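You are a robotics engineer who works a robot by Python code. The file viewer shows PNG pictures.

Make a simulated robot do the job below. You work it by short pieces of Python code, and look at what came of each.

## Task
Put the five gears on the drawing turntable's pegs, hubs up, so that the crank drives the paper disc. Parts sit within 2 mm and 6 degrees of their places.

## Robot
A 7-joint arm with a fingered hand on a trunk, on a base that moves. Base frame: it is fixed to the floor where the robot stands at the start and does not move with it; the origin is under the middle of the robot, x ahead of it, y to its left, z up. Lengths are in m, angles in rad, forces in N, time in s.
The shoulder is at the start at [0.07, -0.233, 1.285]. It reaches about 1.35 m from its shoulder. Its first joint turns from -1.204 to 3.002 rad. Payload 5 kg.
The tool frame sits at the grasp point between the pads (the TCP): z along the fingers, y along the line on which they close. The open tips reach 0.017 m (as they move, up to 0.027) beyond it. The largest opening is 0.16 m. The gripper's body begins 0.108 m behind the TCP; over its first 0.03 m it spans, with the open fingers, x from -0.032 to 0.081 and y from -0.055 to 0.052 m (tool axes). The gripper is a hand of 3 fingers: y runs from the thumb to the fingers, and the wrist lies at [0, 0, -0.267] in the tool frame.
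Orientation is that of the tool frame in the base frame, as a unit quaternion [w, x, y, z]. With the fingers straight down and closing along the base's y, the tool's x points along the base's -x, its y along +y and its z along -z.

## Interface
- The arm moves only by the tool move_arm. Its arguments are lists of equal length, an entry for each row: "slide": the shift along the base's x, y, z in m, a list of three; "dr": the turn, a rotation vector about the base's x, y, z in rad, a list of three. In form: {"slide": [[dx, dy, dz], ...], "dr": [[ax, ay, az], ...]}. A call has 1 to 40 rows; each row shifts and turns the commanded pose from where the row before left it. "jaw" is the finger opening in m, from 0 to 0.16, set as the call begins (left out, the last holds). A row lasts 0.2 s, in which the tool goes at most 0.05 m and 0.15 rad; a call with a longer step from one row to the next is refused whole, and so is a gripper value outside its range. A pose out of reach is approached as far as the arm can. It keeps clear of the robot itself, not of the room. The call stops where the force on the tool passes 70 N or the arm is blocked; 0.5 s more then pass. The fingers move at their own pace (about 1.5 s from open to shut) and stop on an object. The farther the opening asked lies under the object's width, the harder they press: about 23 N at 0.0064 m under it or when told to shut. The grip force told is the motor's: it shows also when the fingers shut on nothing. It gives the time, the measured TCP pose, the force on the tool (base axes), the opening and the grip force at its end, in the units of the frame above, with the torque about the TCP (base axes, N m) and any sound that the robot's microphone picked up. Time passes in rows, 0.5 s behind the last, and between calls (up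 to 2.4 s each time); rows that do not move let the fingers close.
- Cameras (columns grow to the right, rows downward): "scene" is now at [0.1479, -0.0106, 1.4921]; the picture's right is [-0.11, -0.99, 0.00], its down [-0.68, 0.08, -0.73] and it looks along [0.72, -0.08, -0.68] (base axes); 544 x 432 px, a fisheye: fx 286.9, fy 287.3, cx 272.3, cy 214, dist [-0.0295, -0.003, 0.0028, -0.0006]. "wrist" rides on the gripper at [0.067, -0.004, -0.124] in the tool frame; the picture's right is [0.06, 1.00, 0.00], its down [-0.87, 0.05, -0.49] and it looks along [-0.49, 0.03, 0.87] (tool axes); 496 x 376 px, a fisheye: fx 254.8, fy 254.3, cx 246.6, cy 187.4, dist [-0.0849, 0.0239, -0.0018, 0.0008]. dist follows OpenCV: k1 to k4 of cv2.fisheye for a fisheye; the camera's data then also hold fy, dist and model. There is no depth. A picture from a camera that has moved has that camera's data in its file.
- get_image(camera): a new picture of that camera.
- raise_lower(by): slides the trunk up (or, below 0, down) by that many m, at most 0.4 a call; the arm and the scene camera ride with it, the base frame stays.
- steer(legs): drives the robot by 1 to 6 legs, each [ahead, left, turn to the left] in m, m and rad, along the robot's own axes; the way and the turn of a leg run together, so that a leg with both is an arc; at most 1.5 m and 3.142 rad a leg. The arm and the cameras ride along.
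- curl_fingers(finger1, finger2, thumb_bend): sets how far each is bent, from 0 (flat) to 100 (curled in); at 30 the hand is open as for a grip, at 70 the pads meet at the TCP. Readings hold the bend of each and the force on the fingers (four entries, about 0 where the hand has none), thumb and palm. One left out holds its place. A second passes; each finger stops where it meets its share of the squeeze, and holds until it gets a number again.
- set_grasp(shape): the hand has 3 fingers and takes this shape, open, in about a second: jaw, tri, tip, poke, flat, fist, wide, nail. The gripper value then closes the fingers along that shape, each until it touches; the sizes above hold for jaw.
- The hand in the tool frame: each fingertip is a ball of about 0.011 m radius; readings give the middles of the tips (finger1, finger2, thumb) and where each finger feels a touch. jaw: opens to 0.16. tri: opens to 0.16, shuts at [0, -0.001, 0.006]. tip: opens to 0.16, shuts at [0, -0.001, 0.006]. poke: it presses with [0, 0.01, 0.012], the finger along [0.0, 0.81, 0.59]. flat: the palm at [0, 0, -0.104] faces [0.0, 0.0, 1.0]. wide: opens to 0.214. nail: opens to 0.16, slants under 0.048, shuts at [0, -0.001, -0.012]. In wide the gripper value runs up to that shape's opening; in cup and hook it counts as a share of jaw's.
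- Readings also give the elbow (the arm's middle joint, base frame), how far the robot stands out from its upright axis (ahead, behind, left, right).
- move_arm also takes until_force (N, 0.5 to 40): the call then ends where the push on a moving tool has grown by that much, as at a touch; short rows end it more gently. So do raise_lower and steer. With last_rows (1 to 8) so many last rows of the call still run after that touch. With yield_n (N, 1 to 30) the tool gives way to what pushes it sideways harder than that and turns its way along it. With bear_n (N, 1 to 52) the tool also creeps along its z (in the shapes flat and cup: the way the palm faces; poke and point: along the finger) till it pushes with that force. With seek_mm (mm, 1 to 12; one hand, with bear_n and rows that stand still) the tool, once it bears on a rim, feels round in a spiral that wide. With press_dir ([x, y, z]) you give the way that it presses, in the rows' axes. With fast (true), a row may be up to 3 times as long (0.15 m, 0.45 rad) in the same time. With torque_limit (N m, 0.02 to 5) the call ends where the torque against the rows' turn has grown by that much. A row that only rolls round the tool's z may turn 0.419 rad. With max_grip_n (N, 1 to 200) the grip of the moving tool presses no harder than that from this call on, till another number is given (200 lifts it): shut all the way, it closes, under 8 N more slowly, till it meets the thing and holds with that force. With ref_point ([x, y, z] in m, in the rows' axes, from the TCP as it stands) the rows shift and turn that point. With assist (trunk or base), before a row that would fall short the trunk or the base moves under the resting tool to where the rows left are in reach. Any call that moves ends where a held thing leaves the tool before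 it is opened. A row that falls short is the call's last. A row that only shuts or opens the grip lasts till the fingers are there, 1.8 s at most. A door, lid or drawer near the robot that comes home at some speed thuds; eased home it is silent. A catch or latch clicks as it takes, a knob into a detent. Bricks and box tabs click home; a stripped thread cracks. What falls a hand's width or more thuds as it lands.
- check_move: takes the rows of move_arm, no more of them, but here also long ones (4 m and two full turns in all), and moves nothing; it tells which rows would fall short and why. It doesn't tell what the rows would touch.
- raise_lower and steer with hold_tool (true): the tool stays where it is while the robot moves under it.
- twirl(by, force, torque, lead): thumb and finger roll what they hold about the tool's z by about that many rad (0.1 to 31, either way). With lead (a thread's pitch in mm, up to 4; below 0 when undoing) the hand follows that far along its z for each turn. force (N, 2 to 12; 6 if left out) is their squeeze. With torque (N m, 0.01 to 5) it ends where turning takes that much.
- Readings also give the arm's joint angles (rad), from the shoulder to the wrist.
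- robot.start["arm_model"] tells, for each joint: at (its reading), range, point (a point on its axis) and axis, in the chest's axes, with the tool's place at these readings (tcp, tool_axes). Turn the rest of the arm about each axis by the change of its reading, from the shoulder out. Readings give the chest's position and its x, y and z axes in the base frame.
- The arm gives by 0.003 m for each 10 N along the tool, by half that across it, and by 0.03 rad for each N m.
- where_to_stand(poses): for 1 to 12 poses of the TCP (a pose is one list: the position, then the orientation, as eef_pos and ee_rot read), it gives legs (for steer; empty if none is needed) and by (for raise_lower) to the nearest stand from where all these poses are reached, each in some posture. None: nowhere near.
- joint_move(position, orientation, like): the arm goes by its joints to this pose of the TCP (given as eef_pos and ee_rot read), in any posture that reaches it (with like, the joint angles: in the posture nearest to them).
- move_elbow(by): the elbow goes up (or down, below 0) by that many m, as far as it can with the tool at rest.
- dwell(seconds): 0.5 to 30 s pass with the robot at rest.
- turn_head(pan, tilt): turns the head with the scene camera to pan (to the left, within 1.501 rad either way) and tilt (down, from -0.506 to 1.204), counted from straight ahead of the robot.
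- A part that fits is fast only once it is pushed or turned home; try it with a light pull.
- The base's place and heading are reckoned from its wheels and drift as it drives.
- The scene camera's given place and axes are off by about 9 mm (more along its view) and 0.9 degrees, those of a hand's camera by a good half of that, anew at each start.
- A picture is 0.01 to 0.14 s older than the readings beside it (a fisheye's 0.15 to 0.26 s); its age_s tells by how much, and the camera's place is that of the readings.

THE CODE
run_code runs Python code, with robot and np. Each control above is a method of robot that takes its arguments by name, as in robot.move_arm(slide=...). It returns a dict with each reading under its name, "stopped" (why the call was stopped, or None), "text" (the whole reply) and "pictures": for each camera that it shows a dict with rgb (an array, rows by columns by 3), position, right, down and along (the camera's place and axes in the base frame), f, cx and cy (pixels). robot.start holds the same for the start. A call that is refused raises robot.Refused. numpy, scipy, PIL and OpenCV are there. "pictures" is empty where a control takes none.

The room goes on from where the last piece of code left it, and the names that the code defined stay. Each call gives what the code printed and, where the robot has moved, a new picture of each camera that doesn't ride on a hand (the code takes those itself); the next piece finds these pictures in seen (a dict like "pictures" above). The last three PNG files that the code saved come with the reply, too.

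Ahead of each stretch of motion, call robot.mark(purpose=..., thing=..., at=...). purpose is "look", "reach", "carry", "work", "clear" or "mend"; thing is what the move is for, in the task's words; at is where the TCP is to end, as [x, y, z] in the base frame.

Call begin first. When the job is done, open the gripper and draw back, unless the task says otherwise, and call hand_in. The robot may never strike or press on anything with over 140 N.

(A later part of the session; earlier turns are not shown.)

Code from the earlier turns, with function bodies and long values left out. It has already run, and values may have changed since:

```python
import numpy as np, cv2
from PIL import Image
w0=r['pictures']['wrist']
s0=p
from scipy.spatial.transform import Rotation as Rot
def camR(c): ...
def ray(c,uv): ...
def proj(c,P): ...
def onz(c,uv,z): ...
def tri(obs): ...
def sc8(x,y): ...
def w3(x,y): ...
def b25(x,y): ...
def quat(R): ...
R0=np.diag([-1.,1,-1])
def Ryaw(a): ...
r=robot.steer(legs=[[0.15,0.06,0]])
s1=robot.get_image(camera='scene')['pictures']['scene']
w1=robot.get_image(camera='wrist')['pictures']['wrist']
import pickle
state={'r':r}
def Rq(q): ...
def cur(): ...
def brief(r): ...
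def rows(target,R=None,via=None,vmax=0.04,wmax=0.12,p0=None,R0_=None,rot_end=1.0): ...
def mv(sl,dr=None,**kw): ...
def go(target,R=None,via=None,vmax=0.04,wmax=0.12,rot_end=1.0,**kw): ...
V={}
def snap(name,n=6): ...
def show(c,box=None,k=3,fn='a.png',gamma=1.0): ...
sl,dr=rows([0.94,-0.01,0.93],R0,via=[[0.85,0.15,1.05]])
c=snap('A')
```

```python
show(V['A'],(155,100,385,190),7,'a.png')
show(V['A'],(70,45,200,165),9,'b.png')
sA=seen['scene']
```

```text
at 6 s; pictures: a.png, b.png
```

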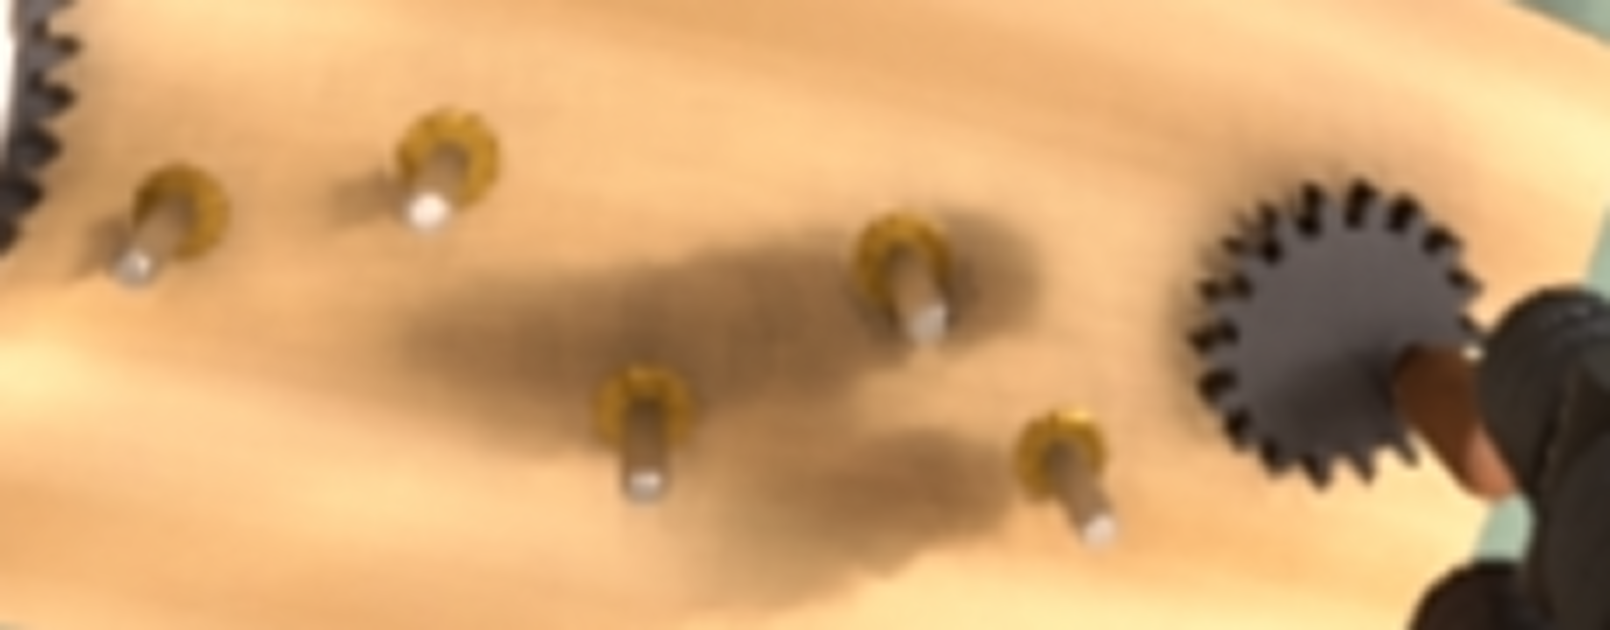

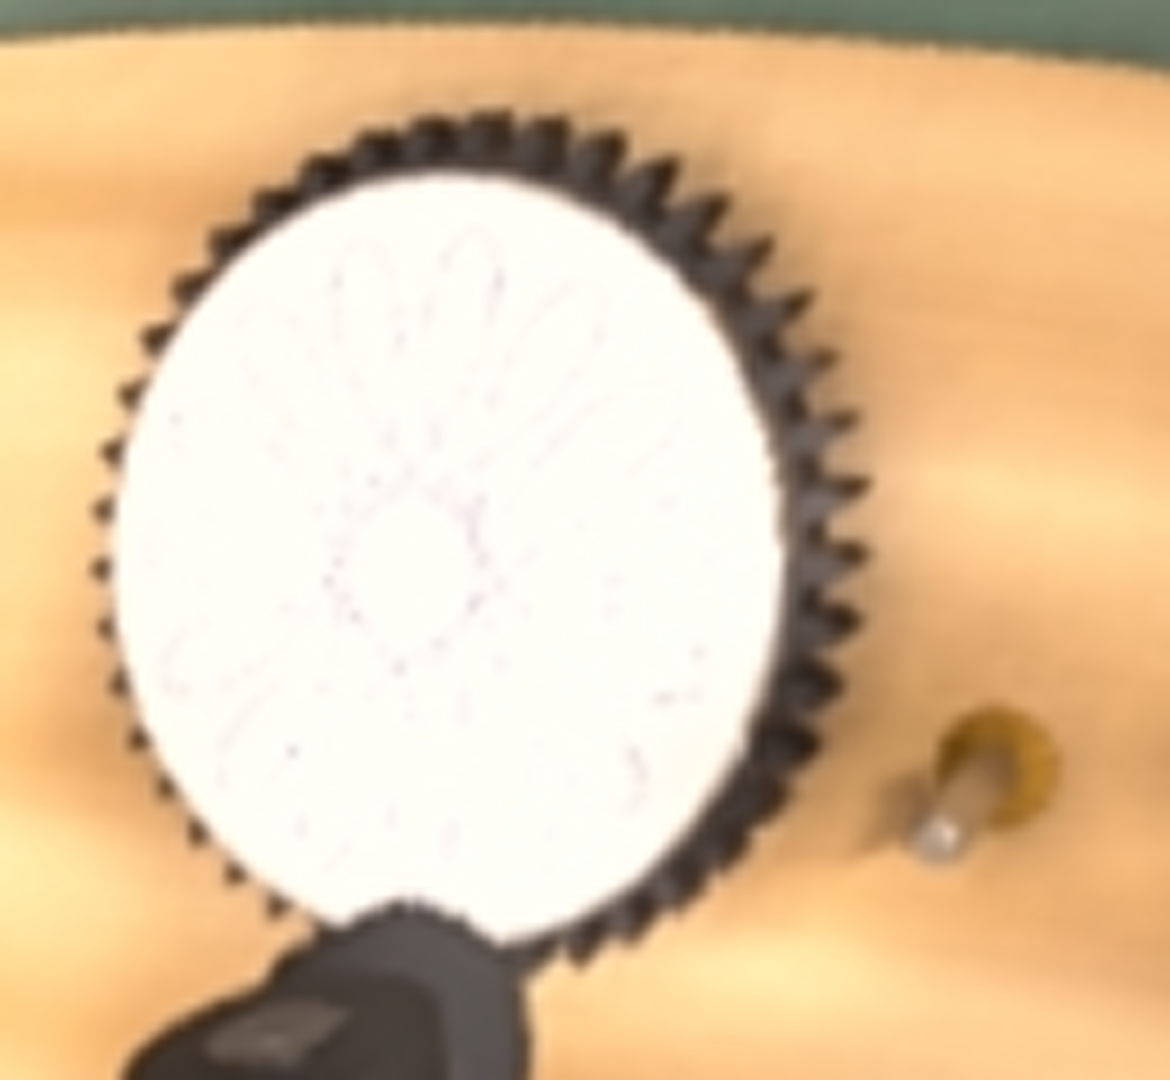

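```python
def cr(box,k): return lambda x,y:(box[0]+(x+.5)/k-.5,box[1]+(y+.5)/k-.5)
fa=cr((155,100),7); f1=cr((205,190),7)
A=V['A']
baseA={'p5':fa(181,211),'p4':fa(448,157),'p3':fa(644,411),'p2':fa(903,261),'p1':fa(1062,456)}
topA={'p5':fa(133,264),'p4':fa(427,211),'p3':fa(646,481),'p2':fa(927,321),'p1':fa(1098,529)}
bs1={'p1':f1(343,211),'p2':f1(405,248),'p3':f1(473,205),'p4':f1(540,255),'p5':f1(618,237)}
for k in baseA: print(k,tri([(A,baseA[k]),(s1,bs1[k])]))
print('corner',tri([(A,w3(174,153)),(w1,w3(60,570))]),tri([(A,w3(174,153)),(w0,w3(145,707))]))
print('corner',tri([(A,w3(1174,329)),(w0,w3(478,808))]),tri([(A,w3(1031,675)),(w0,w3(483,903))]))
for z in (0.81,0.82,0.83):
    B={k:onz(A,v,z)[0] for k,v in baseA.items()}
    B['cr']=onz(A,fa(1345,345),z+0.008)[0]
    o=['cr','p1','p2','p3','p4','p5']
    print(z,[np.round(np.linalg.norm((B[a]-B[b])[:2])*1000,1) for a,b in zip(o,o[1:])],[B[k] for k in o])
    for k in o[1:]:
        zs=np.linspace(z,z+0.04,81); e=[np.linalg.norm(onz(A,topA[k],zz)[0][:2]-B[k][:2]) for zz in zs]
        print('  ',k,zs[np.argmin(e)]-z,min(e))
```

```text
p5 (array([ 0.9375, -0.0792,  0.8395]), [array([-8.9,  1.1]), array([-2.5,  0.8])])
p4 (array([ 0.9258, -0.0422,  0.8468]), [array([-8.3, -0.8]), array([-2.3,  0.2])])
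p3 (array([ 0.9523, -0.0157,  0.8575]), [array([-7.2, -2.4]), array([-2. , -0.3])])
p2 (array([0.9315, 0.0155, 0.855 ]), [array([-5.2, -2.7]), array([-1.5, -0.5])])
p1 (array([0.9538, 0.0397, 0.859 ]), [array([-2.8, -2.2]), array([-0.8, -0.5])])
corner (array([ 0.8386, -0.2288,  0.8229]), [array([1.6, 0.5]), array([-0.7, -0.1])]) (array([ 0.8374, -0.2325,  0.8199]), [array([1.1, 0.1]), array([-0.4,  0. ])])
corner (array([0.8943, 0.1402, 0.816 ]), [array([-2.8, -4. ]), array([1.2, 1.7])]) (array([1.0443, 0.1148, 0.8181]), [array([-2. , -4.2]), array([0.7, 1.8])])
0.81 [np.float64(47.8), np.float64(41.1), np.float64(44.9), np.float64(48.7), np.float64(40.7)] [array([0.9509, 0.0971, 0.818 ]), array([0.9768, 0.0569, 0.81  ]), array([0.9475, 0.028 , 0.81  ]), array([ 0.9741, -0.0081,  0.81  ]), array([ 0.936 , -0.0385,  0.81  ]), array([ 0.9452, -0.0781,  0.81  ])]
   p1 0.025000000000000022 0.00013667188770940375
   p2 0.025500000000000078 0.0003345370187091283
   p3 0.025000000000000022 0.00023631649556581455
   p4 0.02750000000000008 0.0001585336824819488
   p5 0.026000000000000023 0.0004143904443251087
0.82 [np.float64(45.8), np.float64(39.5), np.float64(43.1), np.float64(46.8), np.float64(39.0)] [array([0.9475, 0.0924, 0.828 ]), array([0.9725, 0.054 , 0.82  ]), array([0.9444, 0.0263, 0.82  ]), array([ 0.9699, -0.0084,  0.82  ]), array([ 0.9333, -0.0376,  0.82  ]), array([ 0.9422, -0.0756,  0.82  ])]
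   p1 0.02400000000000002 0.00012505878219252862
   p2 0.024500000000000077 0.0003199221660123066
   p3 0.02400000000000002 0.00022896493408539224
   p4 0.02650000000000008 0.00014162892489250604
   p5 0.025000000000000022 0.0003991628064142599
0.83 [np.float64(43.8), np.float64(37.8), np.float64(41.2), np.float64(44.8), np.float64(37.4)] [array([0.9441, 0.0876, 0.838 ]), array([0.9682, 0.051 , 0.83  ]), array([0.9412, 0.0245, 0.83  ]), array([ 0.9657, -0.0087,  0.83  ]), array([ 0.9307, -0.0366,  0.83  ]), array([ 0.9392, -0.073 ,  0.83  ])]
   p1 0.02300000000000002 0.00011384331096109535
   p2 0.023499999999999965 0.00030599704495694644
   p3 0.02300000000000002 0.00022183449369973327
   p4 0.025499999999999967 0.00013487173469006717
   p5 0.02400000000000002 0.0003855951828544561
at 6 s; pictures: none, as the robot has not moved
```

```python
print(onz(w1,[w3(127,485),w3(90,374),w3(58,398),w3(22,412),w3(60,488)],0.815))
robot.mark(purpose="reach",thing="green gear",at=[0.85,-0.05,0.925])
go([0.85,-0.05,0.925],Ryaw(np.radians(45)))
c=snap('B'); print(c['position']); show(c)
```

```text
[[ 0.756  -0.083   0.815 ]
 [ 0.6613 -0.1054  0.815 ]
 [ 0.6771 -0.1612  0.815 ]
 [ 0.6848 -0.2307  0.815 ]
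 [ 0.7586 -0.1912  0.815 ]]
{'stopped': None, 'time': 8.7, 'eef_pos': [0.8498, -0.05, 0.9256], 'ee_rot': [0.002, -0.379, 0.925, 0.001], 'wrist_force': [0.1, 0.0, 0.1], 'wrist_torque': [-0.03, 0.01, -0.02], 'width': 0.1599, 'gripper_force': 0.1, 'finger forces': [0.1, 0.0, 0.1, 0.1, 0.1, 0.0], 'fingertips': [[0.0157, 0.0897, 0.0057], [-0.0144, 0.0897, 0.0058], [-0.0006, -0.0921, 0.0053]], 'joint angles': [2.044, 0.456, -2.227, 1.983, -1.011, 0.216, 0.674]}
  EXTRA: ["joints allow a turn about the tool's z of: [2.443, -3.665]"]
[ 0.8048 -0.1005  1.0504]
at 9 s; pictures: scene, a.png
```

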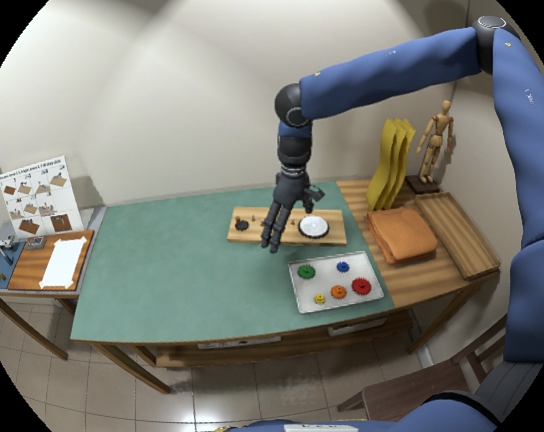

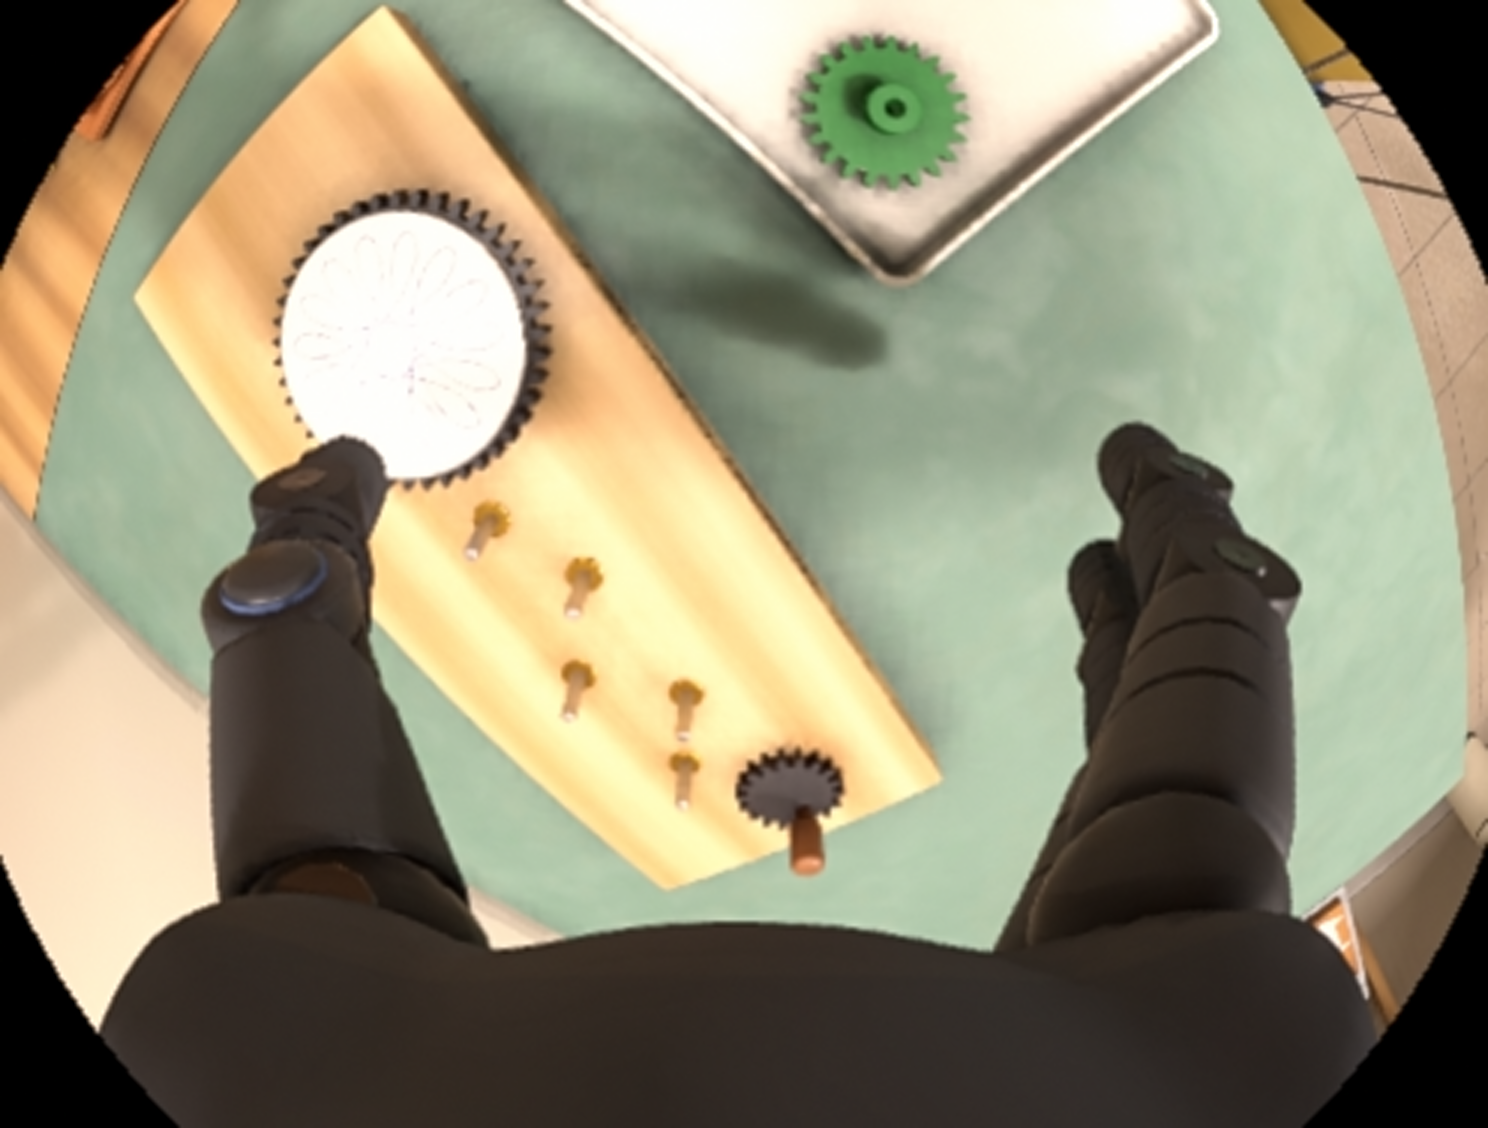

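```python
show(V['B'],(140,155,300,300),8,'a.png')
show(V['B'],(255,0,335,75),12,'b.png')
```

```text
at 9 s; pictures: a.png, b.png
```

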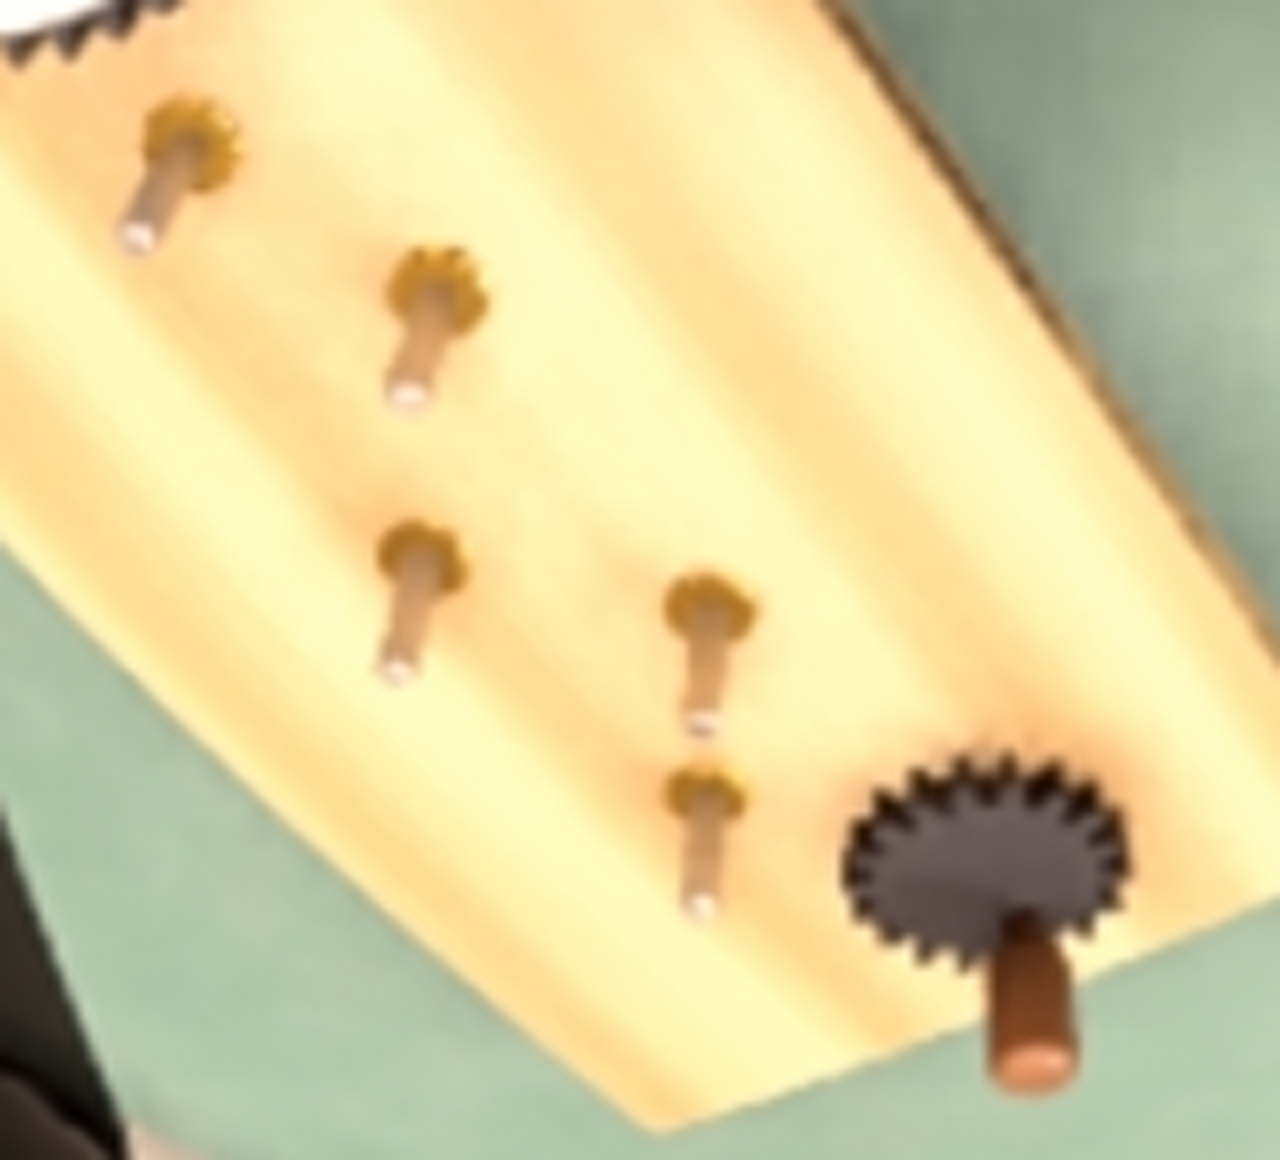

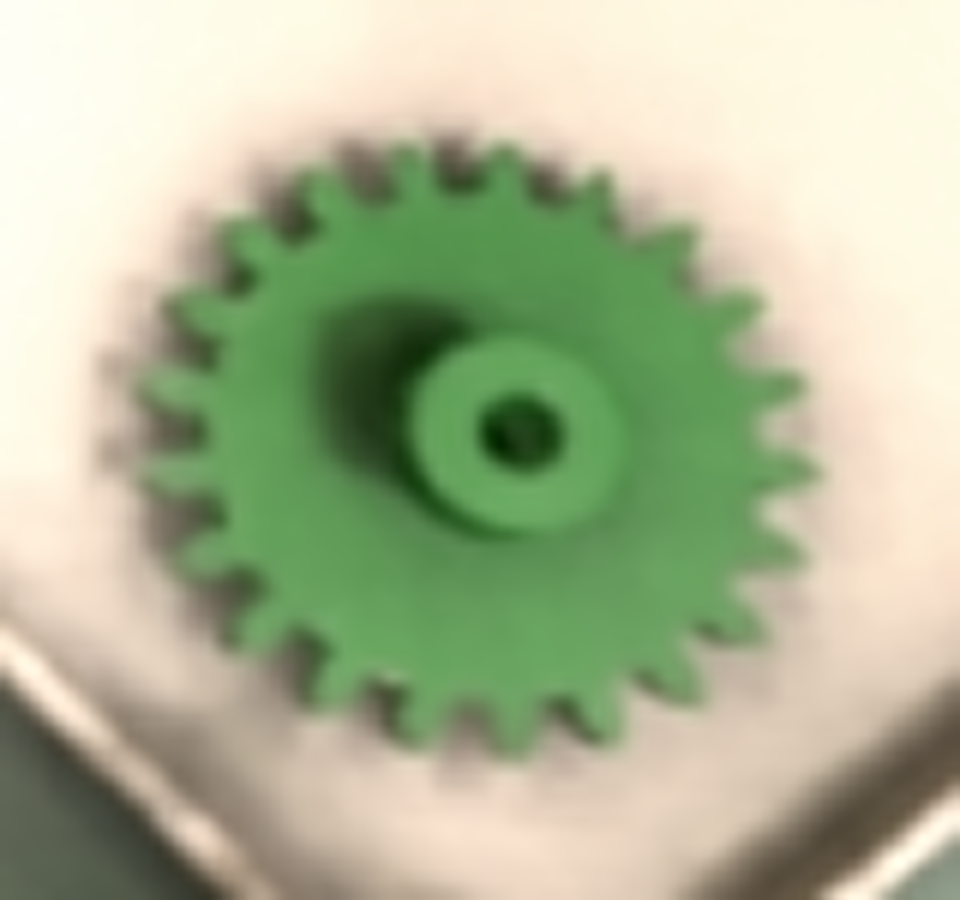

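```python
fb=cr((140,155),8); B=V['B']
baseB={'p5':fb(192,143),'p4':fb(437,291),'p3':fb(422,561),'p2':fb(709,607),'p1':fb(706,795)}
topB={'p5':fb(138,235),'p4':fb(408,392),'p3':fb(398,669),'p2':fb(703,721),'p1':fb(700,903)}
Bp={}
for k in ['p1','p2','p3','p4','p5']:
    a=tri([(A,baseA[k]),(B,baseB[k])]); Bp[k]=a[0]; print(k,a,tri([(A,topA[k]),(B,topB[k])]))
o=list(Bp); print([np.linalg.norm(Bp[a]-Bp[b]) for a,b in zip(o,o[1:])])
cornA=[w3(174,153),w3(174,499),w3(1031,675),w3(1174,329)]
cornB=[w3(386,5),w3(134,297),w3(667,890),w3(942,778)]
for a,b in zip(cornA,cornB): print(tri([(A,a),(B,b)]))
fg=cr((255,0),12)
for z in (0.82,0.83): print(onz(B,fg(520,432),z))
```

```text
p1 (array([0.9719, 0.0528, 0.8227]), [array([-0.5,  0.5]), array([ 0.6, -0.1])]) (array([0.9721, 0.053 , 0.8459]), [array([-0.3,  0.4]), array([ 0.4, -0.1])])
p2 (array([0.9441, 0.0253, 0.823 ]), [array([-0.6,  0.6]), array([ 0.7, -0.1])]) (array([0.9436, 0.025 , 0.8482]), [array([-0.3,  0.4]), array([ 0.4, -0.1])])
p3 (array([ 0.9684, -0.009 ,  0.8249]), [array([-0.5,  0.5]), array([ 0.6, -0.1])]) (array([ 0.968 , -0.0087,  0.8489]), [array([-0.4,  0.5]), array([ 0.5, -0.1])])
p4 (array([ 0.9325, -0.0376,  0.8254]), [array([-0.6,  0.6]), array([ 0.8, -0.1])]) (array([ 0.9328, -0.0374,  0.8491]), [array([-0.2,  0.2]), array([ 0.3, -0.1])])
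p5 (array([ 0.9411, -0.0746,  0.8253]), [array([-0.4,  0.4]), array([ 0.5, -0.1])]) (array([ 0.9404, -0.0746,  0.8505]), [array([-0.3,  0.4]), array([ 0.4, -0.1])])
[np.float64(0.039121212810140284), np.float64(0.042071684583242924), np.float64(0.04589061608464437), np.float64(0.03800842951575376)]
(array([ 0.8378, -0.2283,  0.8265]), [array([-0. ,  0.1]), array([ 0.1, -0. ])])
(array([ 0.9832, -0.2504,  0.8283]), [array([-0.4,  0.5]), array([ 0.6, -0.2])])
(array([1.0529, 0.1205, 0.8162]), [array([-0.3,  0.3]), array([ 0.3, -0.1])])
(array([0.8984, 0.1421, 0.8191]), [array([-0.7,  0.5]), array([0.8, 0.1])])
[[ 0.7537 -0.0882  0.82  ]]
[[ 0.7559 -0.0887  0.83  ]]
at 9 s; pictures: none, as the robot has not moved
```

```python
R90=Ryaw(np.radians(90))
robot.mark(purpose="reach",thing="green gear",at=[0.757,-0.089,0.875])
go([0.757,-0.089,0.875],R90,via=[[0.78,-0.08,0.92]],jaw=0.04)
c=snap('C'); print(c['position']); show(c)
```

```text
{'stopped': None, 'time': 10.9, 'eef_pos': [0.7565, -0.0887, 0.8752], 'ee_rot': [-0.001, 0.71, -0.705, -0.001], 'wrist_force': [0.0, 0.6, -0.5], 'wrist_torque': [0.0, -0.01, 0.02], 'width': 0.0471, 'gripper_force': 0.0, 'finger forces': [0.1, 0.0, 0.0, 0.0, 0.0, 0.0], 'fingertips': [[0.0144, 0.0307, 0.0067], [-0.015, 0.0312, 0.0065], [0.0001, -0.038, 0.0051]], 'joint angles': [1.958, 0.572, -2.208, 2.185, -1.049, 0.033, -0.058]}
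  EXTRA: ["joints allow a turn about the tool's z of: [3.142, -2.967]"]
[ 0.7594 -0.1568  0.9985]
at 11 s; pictures: scene, a.png
```

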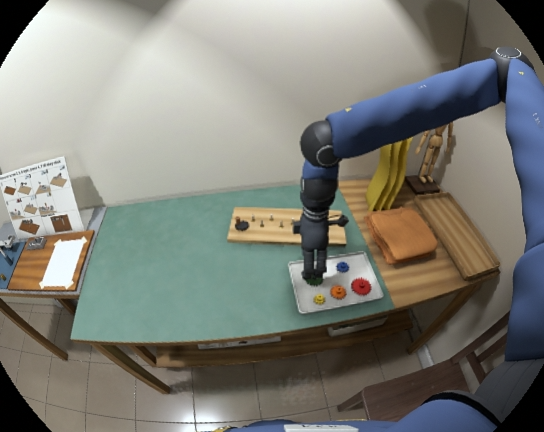

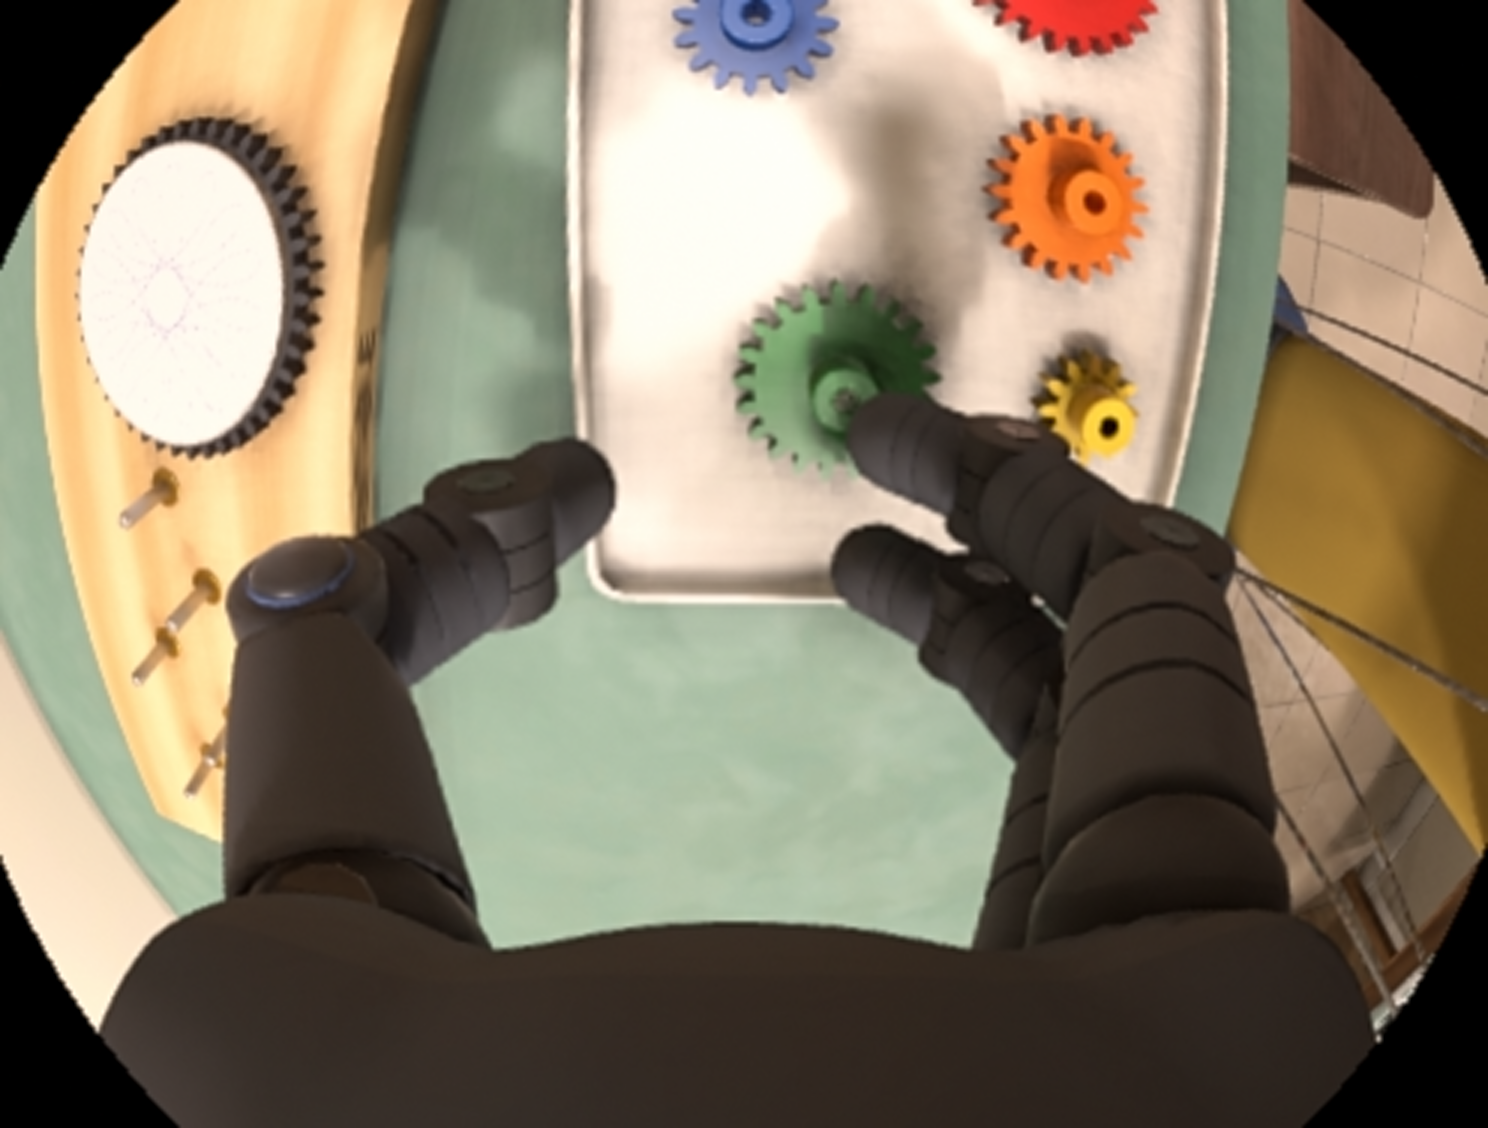

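```python
C=V['C']
print({k:v for k,v in C.items() if k not in('rgb','avg','r')})
print({k:v for k,v in B.items() if k not in('rgb','avg','r')})
print(tri([(B,fg(520,432)),(C,w3(845,399))]))
print(tri([(w1,w3(118,490)),(C,w3(845,399))]))
print(onz(C,[w3(845,399),w3(1108,427),w3(1094,203),w3(757,12)],0.83))
print(proj(C,[Bp[k] for k in Bp])*3+1)
show(C,(230,25,400,175),8,'a.png')
show(C,(30,145,90,275),8,'b.png')
```

```text
{'position': array([ 0.7594, -0.1568,  0.9985]), 'right': array([-0.9978, -0.0661, -0.0005]), 'down': array([-0.0577,  0.8671,  0.4949]), 'along': array([-0.0322,  0.4938, -0.869 ]), 'f': 254.8, 'cx': 246.6, 'cy': 187.4, 'fy': 254.3, 'dist': array([-0.0849,  0.0239, -0.0018,  0.0008]), 'model': 'fisheye', 'age_s': 0.177}
{'position': array([ 0.8048, -0.1005,  1.0504]), 'right': array([-0.7451,  0.667 ,  0.0026]), 'down': array([0.5805, 0.6467, 0.4947]), 'along': array([ 0.3283,  0.37  , -0.869 ]), 'f': 254.8, 'cx': 246.6, 'cy': 187.4, 'fy': 254.3, 'dist': array([-0.0849,  0.0239, -0.0018,  0.0008]), 'model': 'fisheye', 'age_s': 0.173}
(array([ 0.7261, -0.0815,  0.7377]), [array([ 6.7, -2.6]), array([-8.2, -3.1])])
(array([ 0.7443, -0.0978,  0.8202]), [array([-2.7, -5.2]), array([-19.5,   5.7])])
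[[ 0.732  -0.1064  0.83  ]
 [ 0.6619 -0.1075  0.83  ]
 [ 0.6767 -0.164   0.83  ]
 [ 0.7587 -0.1974  0.83  ]]
[[213.218  755.4527]
 [238.0148 717.5282]
 [167.0915 642.4541]
 [207.7718 585.995 ]
 [166.2776 486.4942]]
at 11 s; pictures: a.png, b.png
```

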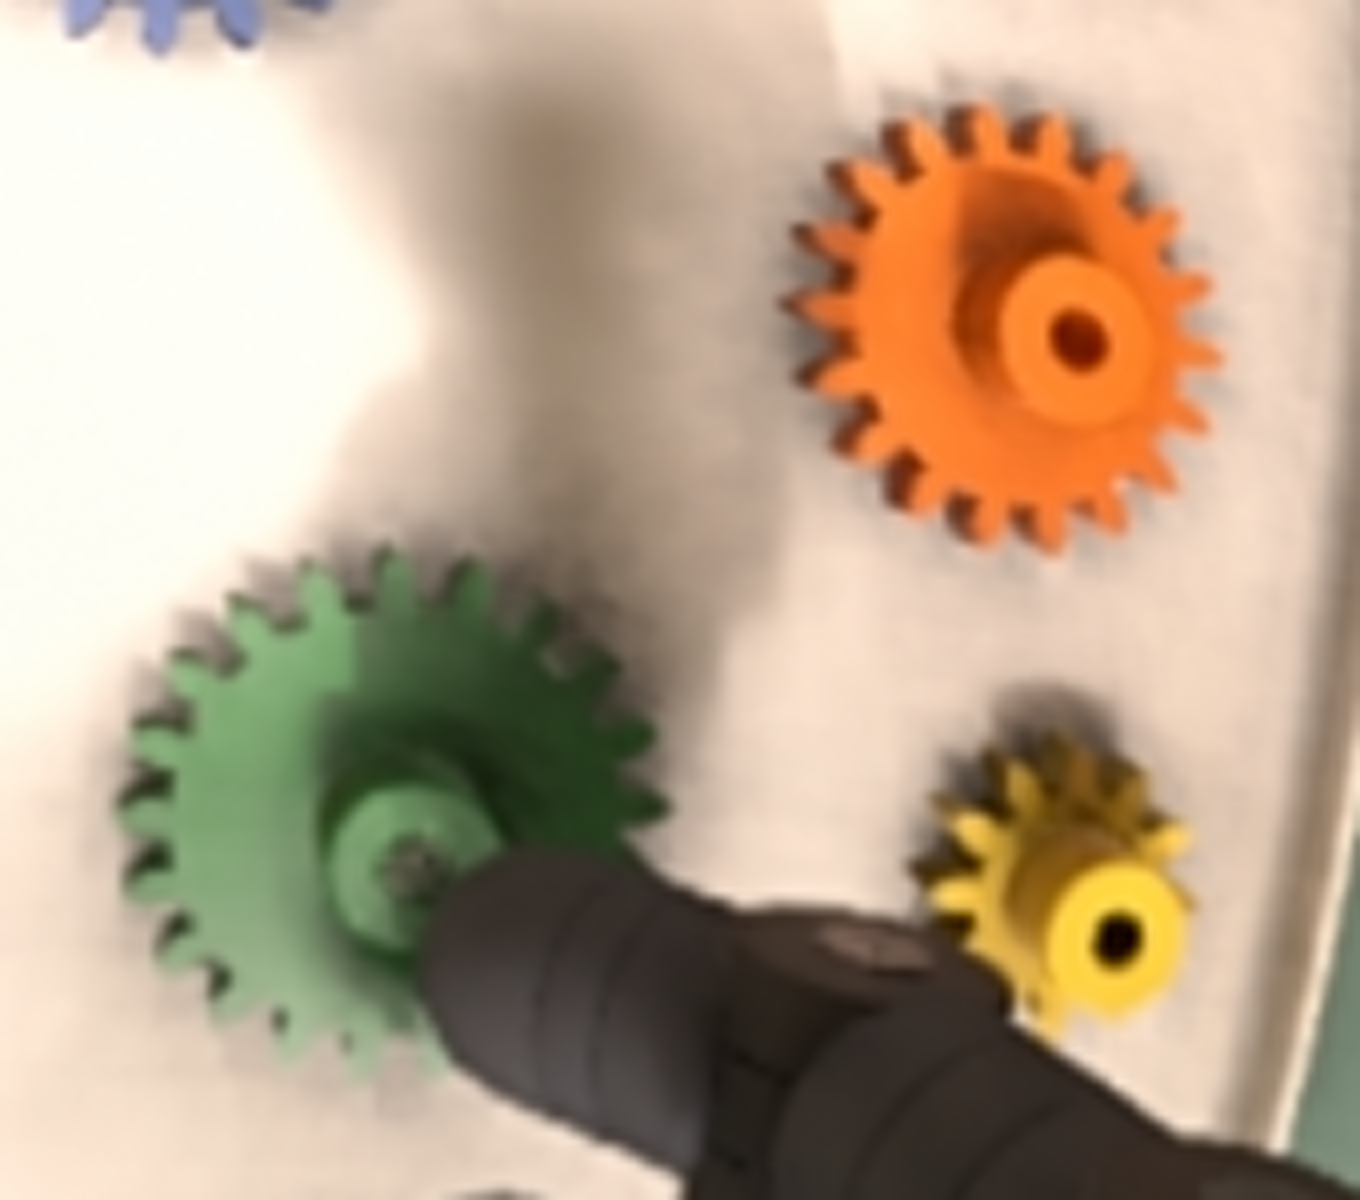

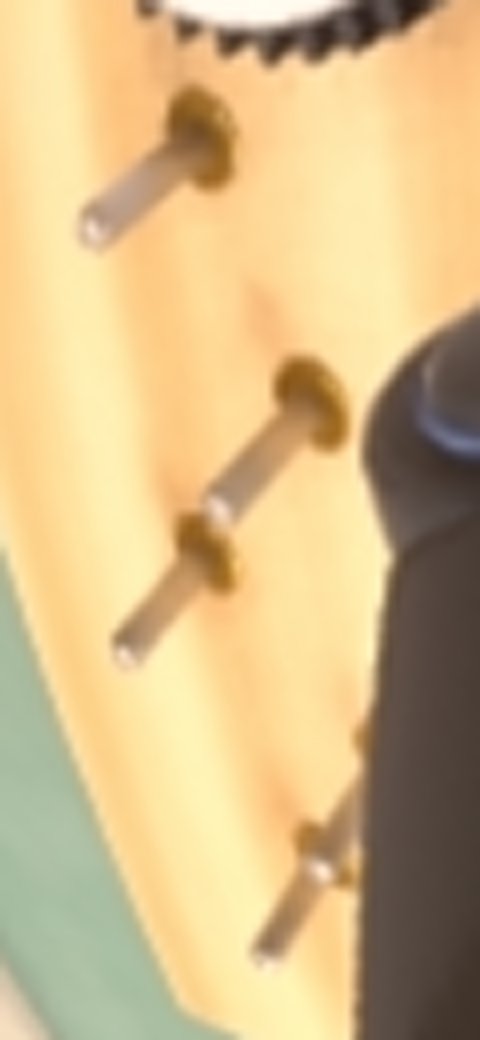

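```python
from scipy.optimize import least_squares
fc=cr((30,145),8); fc2=cr((230,25),8)
OBS=[]
for k in baseA:
    OBS+=[('A',k+'b',baseA[k],0.4),('A',k+'t',topA[k],0.4),('B',k+'b',baseB[k],0.4),('B',k+'t',topB[k],0.4)]
for k,v in {'p5b':(201,138),'p5t':(95,227),'p4b':(311,403),'p4t':(218,508),'p3b':(207,553),'p3t':(126,650),'p2t':(319,866),'p1t':(266,951)}.items(): OBS.append(('C',k,fc(*v),0.4))
for i,(a,b) in enumerate(zip(cornA,cornB)): OBS+=[('A','c%d'%i,a,0.7),('B','c%d'%i,b,0.7)]
# nominal mount in tool frame
def toolpose(c):
    return np.array(c['r']['eef_pos']),Rq(c['r']['ee_rot'])
for n in 'ABC':
    t,R=toolpose(V[n]); print(R.T@(V[n]['position']-t),(R.T@camR(V[n])).ravel())
def corr(c,m,d=None):
    Rc=camR(c); o=dict(c)
    pos=c['position']+Rc@m[:3]; Rn=Rc@Rot.from_rotvec(m[3:6]).as_matrix()
    if d is not None: pos=pos+d[:3]; Rn=Rot.from_rotvec(d[3:]).as_matrix()@Rn
    o['position']=pos;o['right'],o['down'],o['along']=Rn.T; return o
PEG=['p1','p2','p3','p4','p5']
def BA(OBS,sp=0.0003,sr=0.001):
    views=sorted({o[0] for o in OBS}); free=sorted({o[1] for o in OBS if not(o[1][:2] in PEG or o[1][0]=='c')})
    x0=list(np.zeros(6))+[0.824,0.024]+[v for k in PEG for v in Bp[k][:2]]+[0.838,-0.228,0.983,-0.25,1.053,0.12,0.898,0.142]+[0.823]+[0]*6*len(views)
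    for f in free: x0+=list(tri([(V[o[0]],o[2]) for o in OBS if o[1]==f])[0])
    def unpack(x):
        P={}
        for i,k in enumerate(PEG):
            P[k+'b']=np.r_[x[8+2*i:10+2*i],x[6]];P[k+'t']=np.r_[x[8+2*i:10+2*i],x[6]+x[7]]
        for i in range(4): P['c%d'%i]=np.r_[x[18+2*i:20+2*i],x[26]]
        D={v:x[27+6*i:33+6*i] for i,v in enumerate(views)}
        b=27+6*len(views)
        for i,f in enumerate(free): P[f]=x[b+3*i:b+3*i+3]
        return x[:6],P,D
    def res(x):
        m,P,D=unpack(x); cs={v:corr(V[v],m,D[v]) for v in views}
        e=[(proj(cs[v],P[k])[0]-uv)/s for v,k,uv,s in OBS]
        e+=[m[:3]/0.003,m[3:]/0.006]+[np.r_[D[v][:3]/sp,D[v][3:]/sr] for v in views]
        return np.concatenate(e)
    S=least_squares(res,np.array(x0),x_scale=0.001)
    m,P,D=unpack(S.x); cov=np.linalg.inv(S.jac.T@S.jac)
    print('rms',np.sqrt(np.mean(S.fun[:2*len(OBS)]**2)),'mount',m*1000,'sd',np.sqrt(np.diag(cov))[:10]*1000)
    return m,P,D,S
M,PP,D,S=BA(OBS)
for k in PP: print(k,PP[k])
for v in D: print(v,D[v]*1000)
t,R=toolpose(C); print('mount shift in tool',R.T@camR(C)@M[:3])
```

```text
[ 0.0678 -0.0056 -0.1249] [ 0.0618 -0.8689 -0.4911  0.9981  0.0538  0.0303  0.0001 -0.4921  0.8706]
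[ 0.0669 -0.0044 -0.1251] [ 0.0629 -0.8696 -0.4897  0.998   0.0536  0.033  -0.0025 -0.4908  0.8713]
[ 0.0678 -0.0024 -0.1235] [ 0.059  -0.8688 -0.4916  0.9983  0.0516  0.0288  0.0004 -0.4924  0.8704]
rms 0.5038648082583459 mount [ 2.1338 -0.9066 -0.5479 -8.722  -0.2936 -1.9195] sd [1.353  1.7105 2.6569 2.926  3.9277 4.988  3.6978 0.3704 1.4969 2.0792]
p1b [0.9716 0.0549 0.8242]
p1t [0.9716 0.0549 0.848 ]
p2b [0.9441 0.0276 0.8242]
p2t [0.9441 0.0276 0.848 ]
p3b [ 0.9692 -0.0062  0.8242]
p3t [ 0.9692 -0.0062  0.848 ]
p4b [ 0.9336 -0.0351  0.8242]
p4t [ 0.9336 -0.0351  0.848 ]
p5b [ 0.942  -0.0727  0.8242]
p5t [ 0.942  -0.0727  0.848 ]
c0 [ 0.838  -0.229   0.8226]
c1 [ 0.9878 -0.2535  0.8226]
c2 [1.0492 0.1198 0.8226]
c3 [0.8978 0.1424 0.8226]
A [ 0.0667  0.0619 -0.1383  0.1075 -0.0592  0.0201]
B [-0.0746 -0.1197  0.0345  0.079   0.2428 -0.2101]
C [ 0.0079  0.0578  0.1038  0.3026 -0.3513  0.232 ]
mount shift in tool [ 0.0012  0.0021 -0.    ]
at 11 s; pictures: none, as the robot has not moved
```

```python
def cam(n): return corr(V[n],M,D.get(n))
def ortho(c,cen,z,half=0.035,ppm=12000,img=None):
    n=int(2*half*ppm); g=(np.arange(n)+.5)/ppm-half
    # rows: +x up ; cols: +y left
    X=cen[0]-g[:,None]+0*g[None]; Y=cen[1]-g[None]+0*g[:,None]
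    uv=proj(c,np.stack([X.ravel(),Y.ravel(),np.full(n*n,z)],1)).astype(np.float32).reshape(n,n,2)
    return cv2.remap(c['avg'] if img is None else img,uv[...,0],uv[...,1],cv2.INTER_CUBIC).clip(0,255).astype(np.uint8)
g=onz(cam('C'),fc2(413,866),0.83)[0]; print(g)
robot.mark(purpose="reach",thing="green gear",at=[g[0]+0.003,g[1],0.856])
go([g[0]+0.003,g[1],0.856],R90,vmax=0.02)
c=snap('D'); print(c['position']); show(c)
t,R=toolpose(c); print(R.T@(c['position']-t))
show(c,(180,90,400,230),7,'b.png')
```

```text
[ 0.73   -0.1058  0.83  ]
{'stopped': None, 'time': 11.9, 'eef_pos': [0.734, -0.1055, 0.8556], 'ee_rot': [-0.002, -0.706, 0.709, -0.001], 'wrist_force': [0.4, 0.6, 0.5], 'wrist_torque': [-0.01, 0.01, -0.03], 'width': 0.04, 'gripper_force': 0.0, 'finger forces': [0.1, 0.0, 0.1, 0.1, 0.0, 0.0], 'fingertips': [[0.015, 0.0297, 0.0065], [-0.0148, 0.0297, 0.0052], [-0.0005, -0.0322, 0.0057]], 'joint angles': [1.901, 0.62, -2.18, 2.225, -1.091, -0.03, -0.047]}
  EXTRA: ["joints allow a turn about the tool's z of: [2.967, -2.967]"]
[ 0.7373 -0.173   0.9806]
[ 0.068  -0.0034 -0.1247]
at 12 s; pictures: scene, a.png, b.png
```

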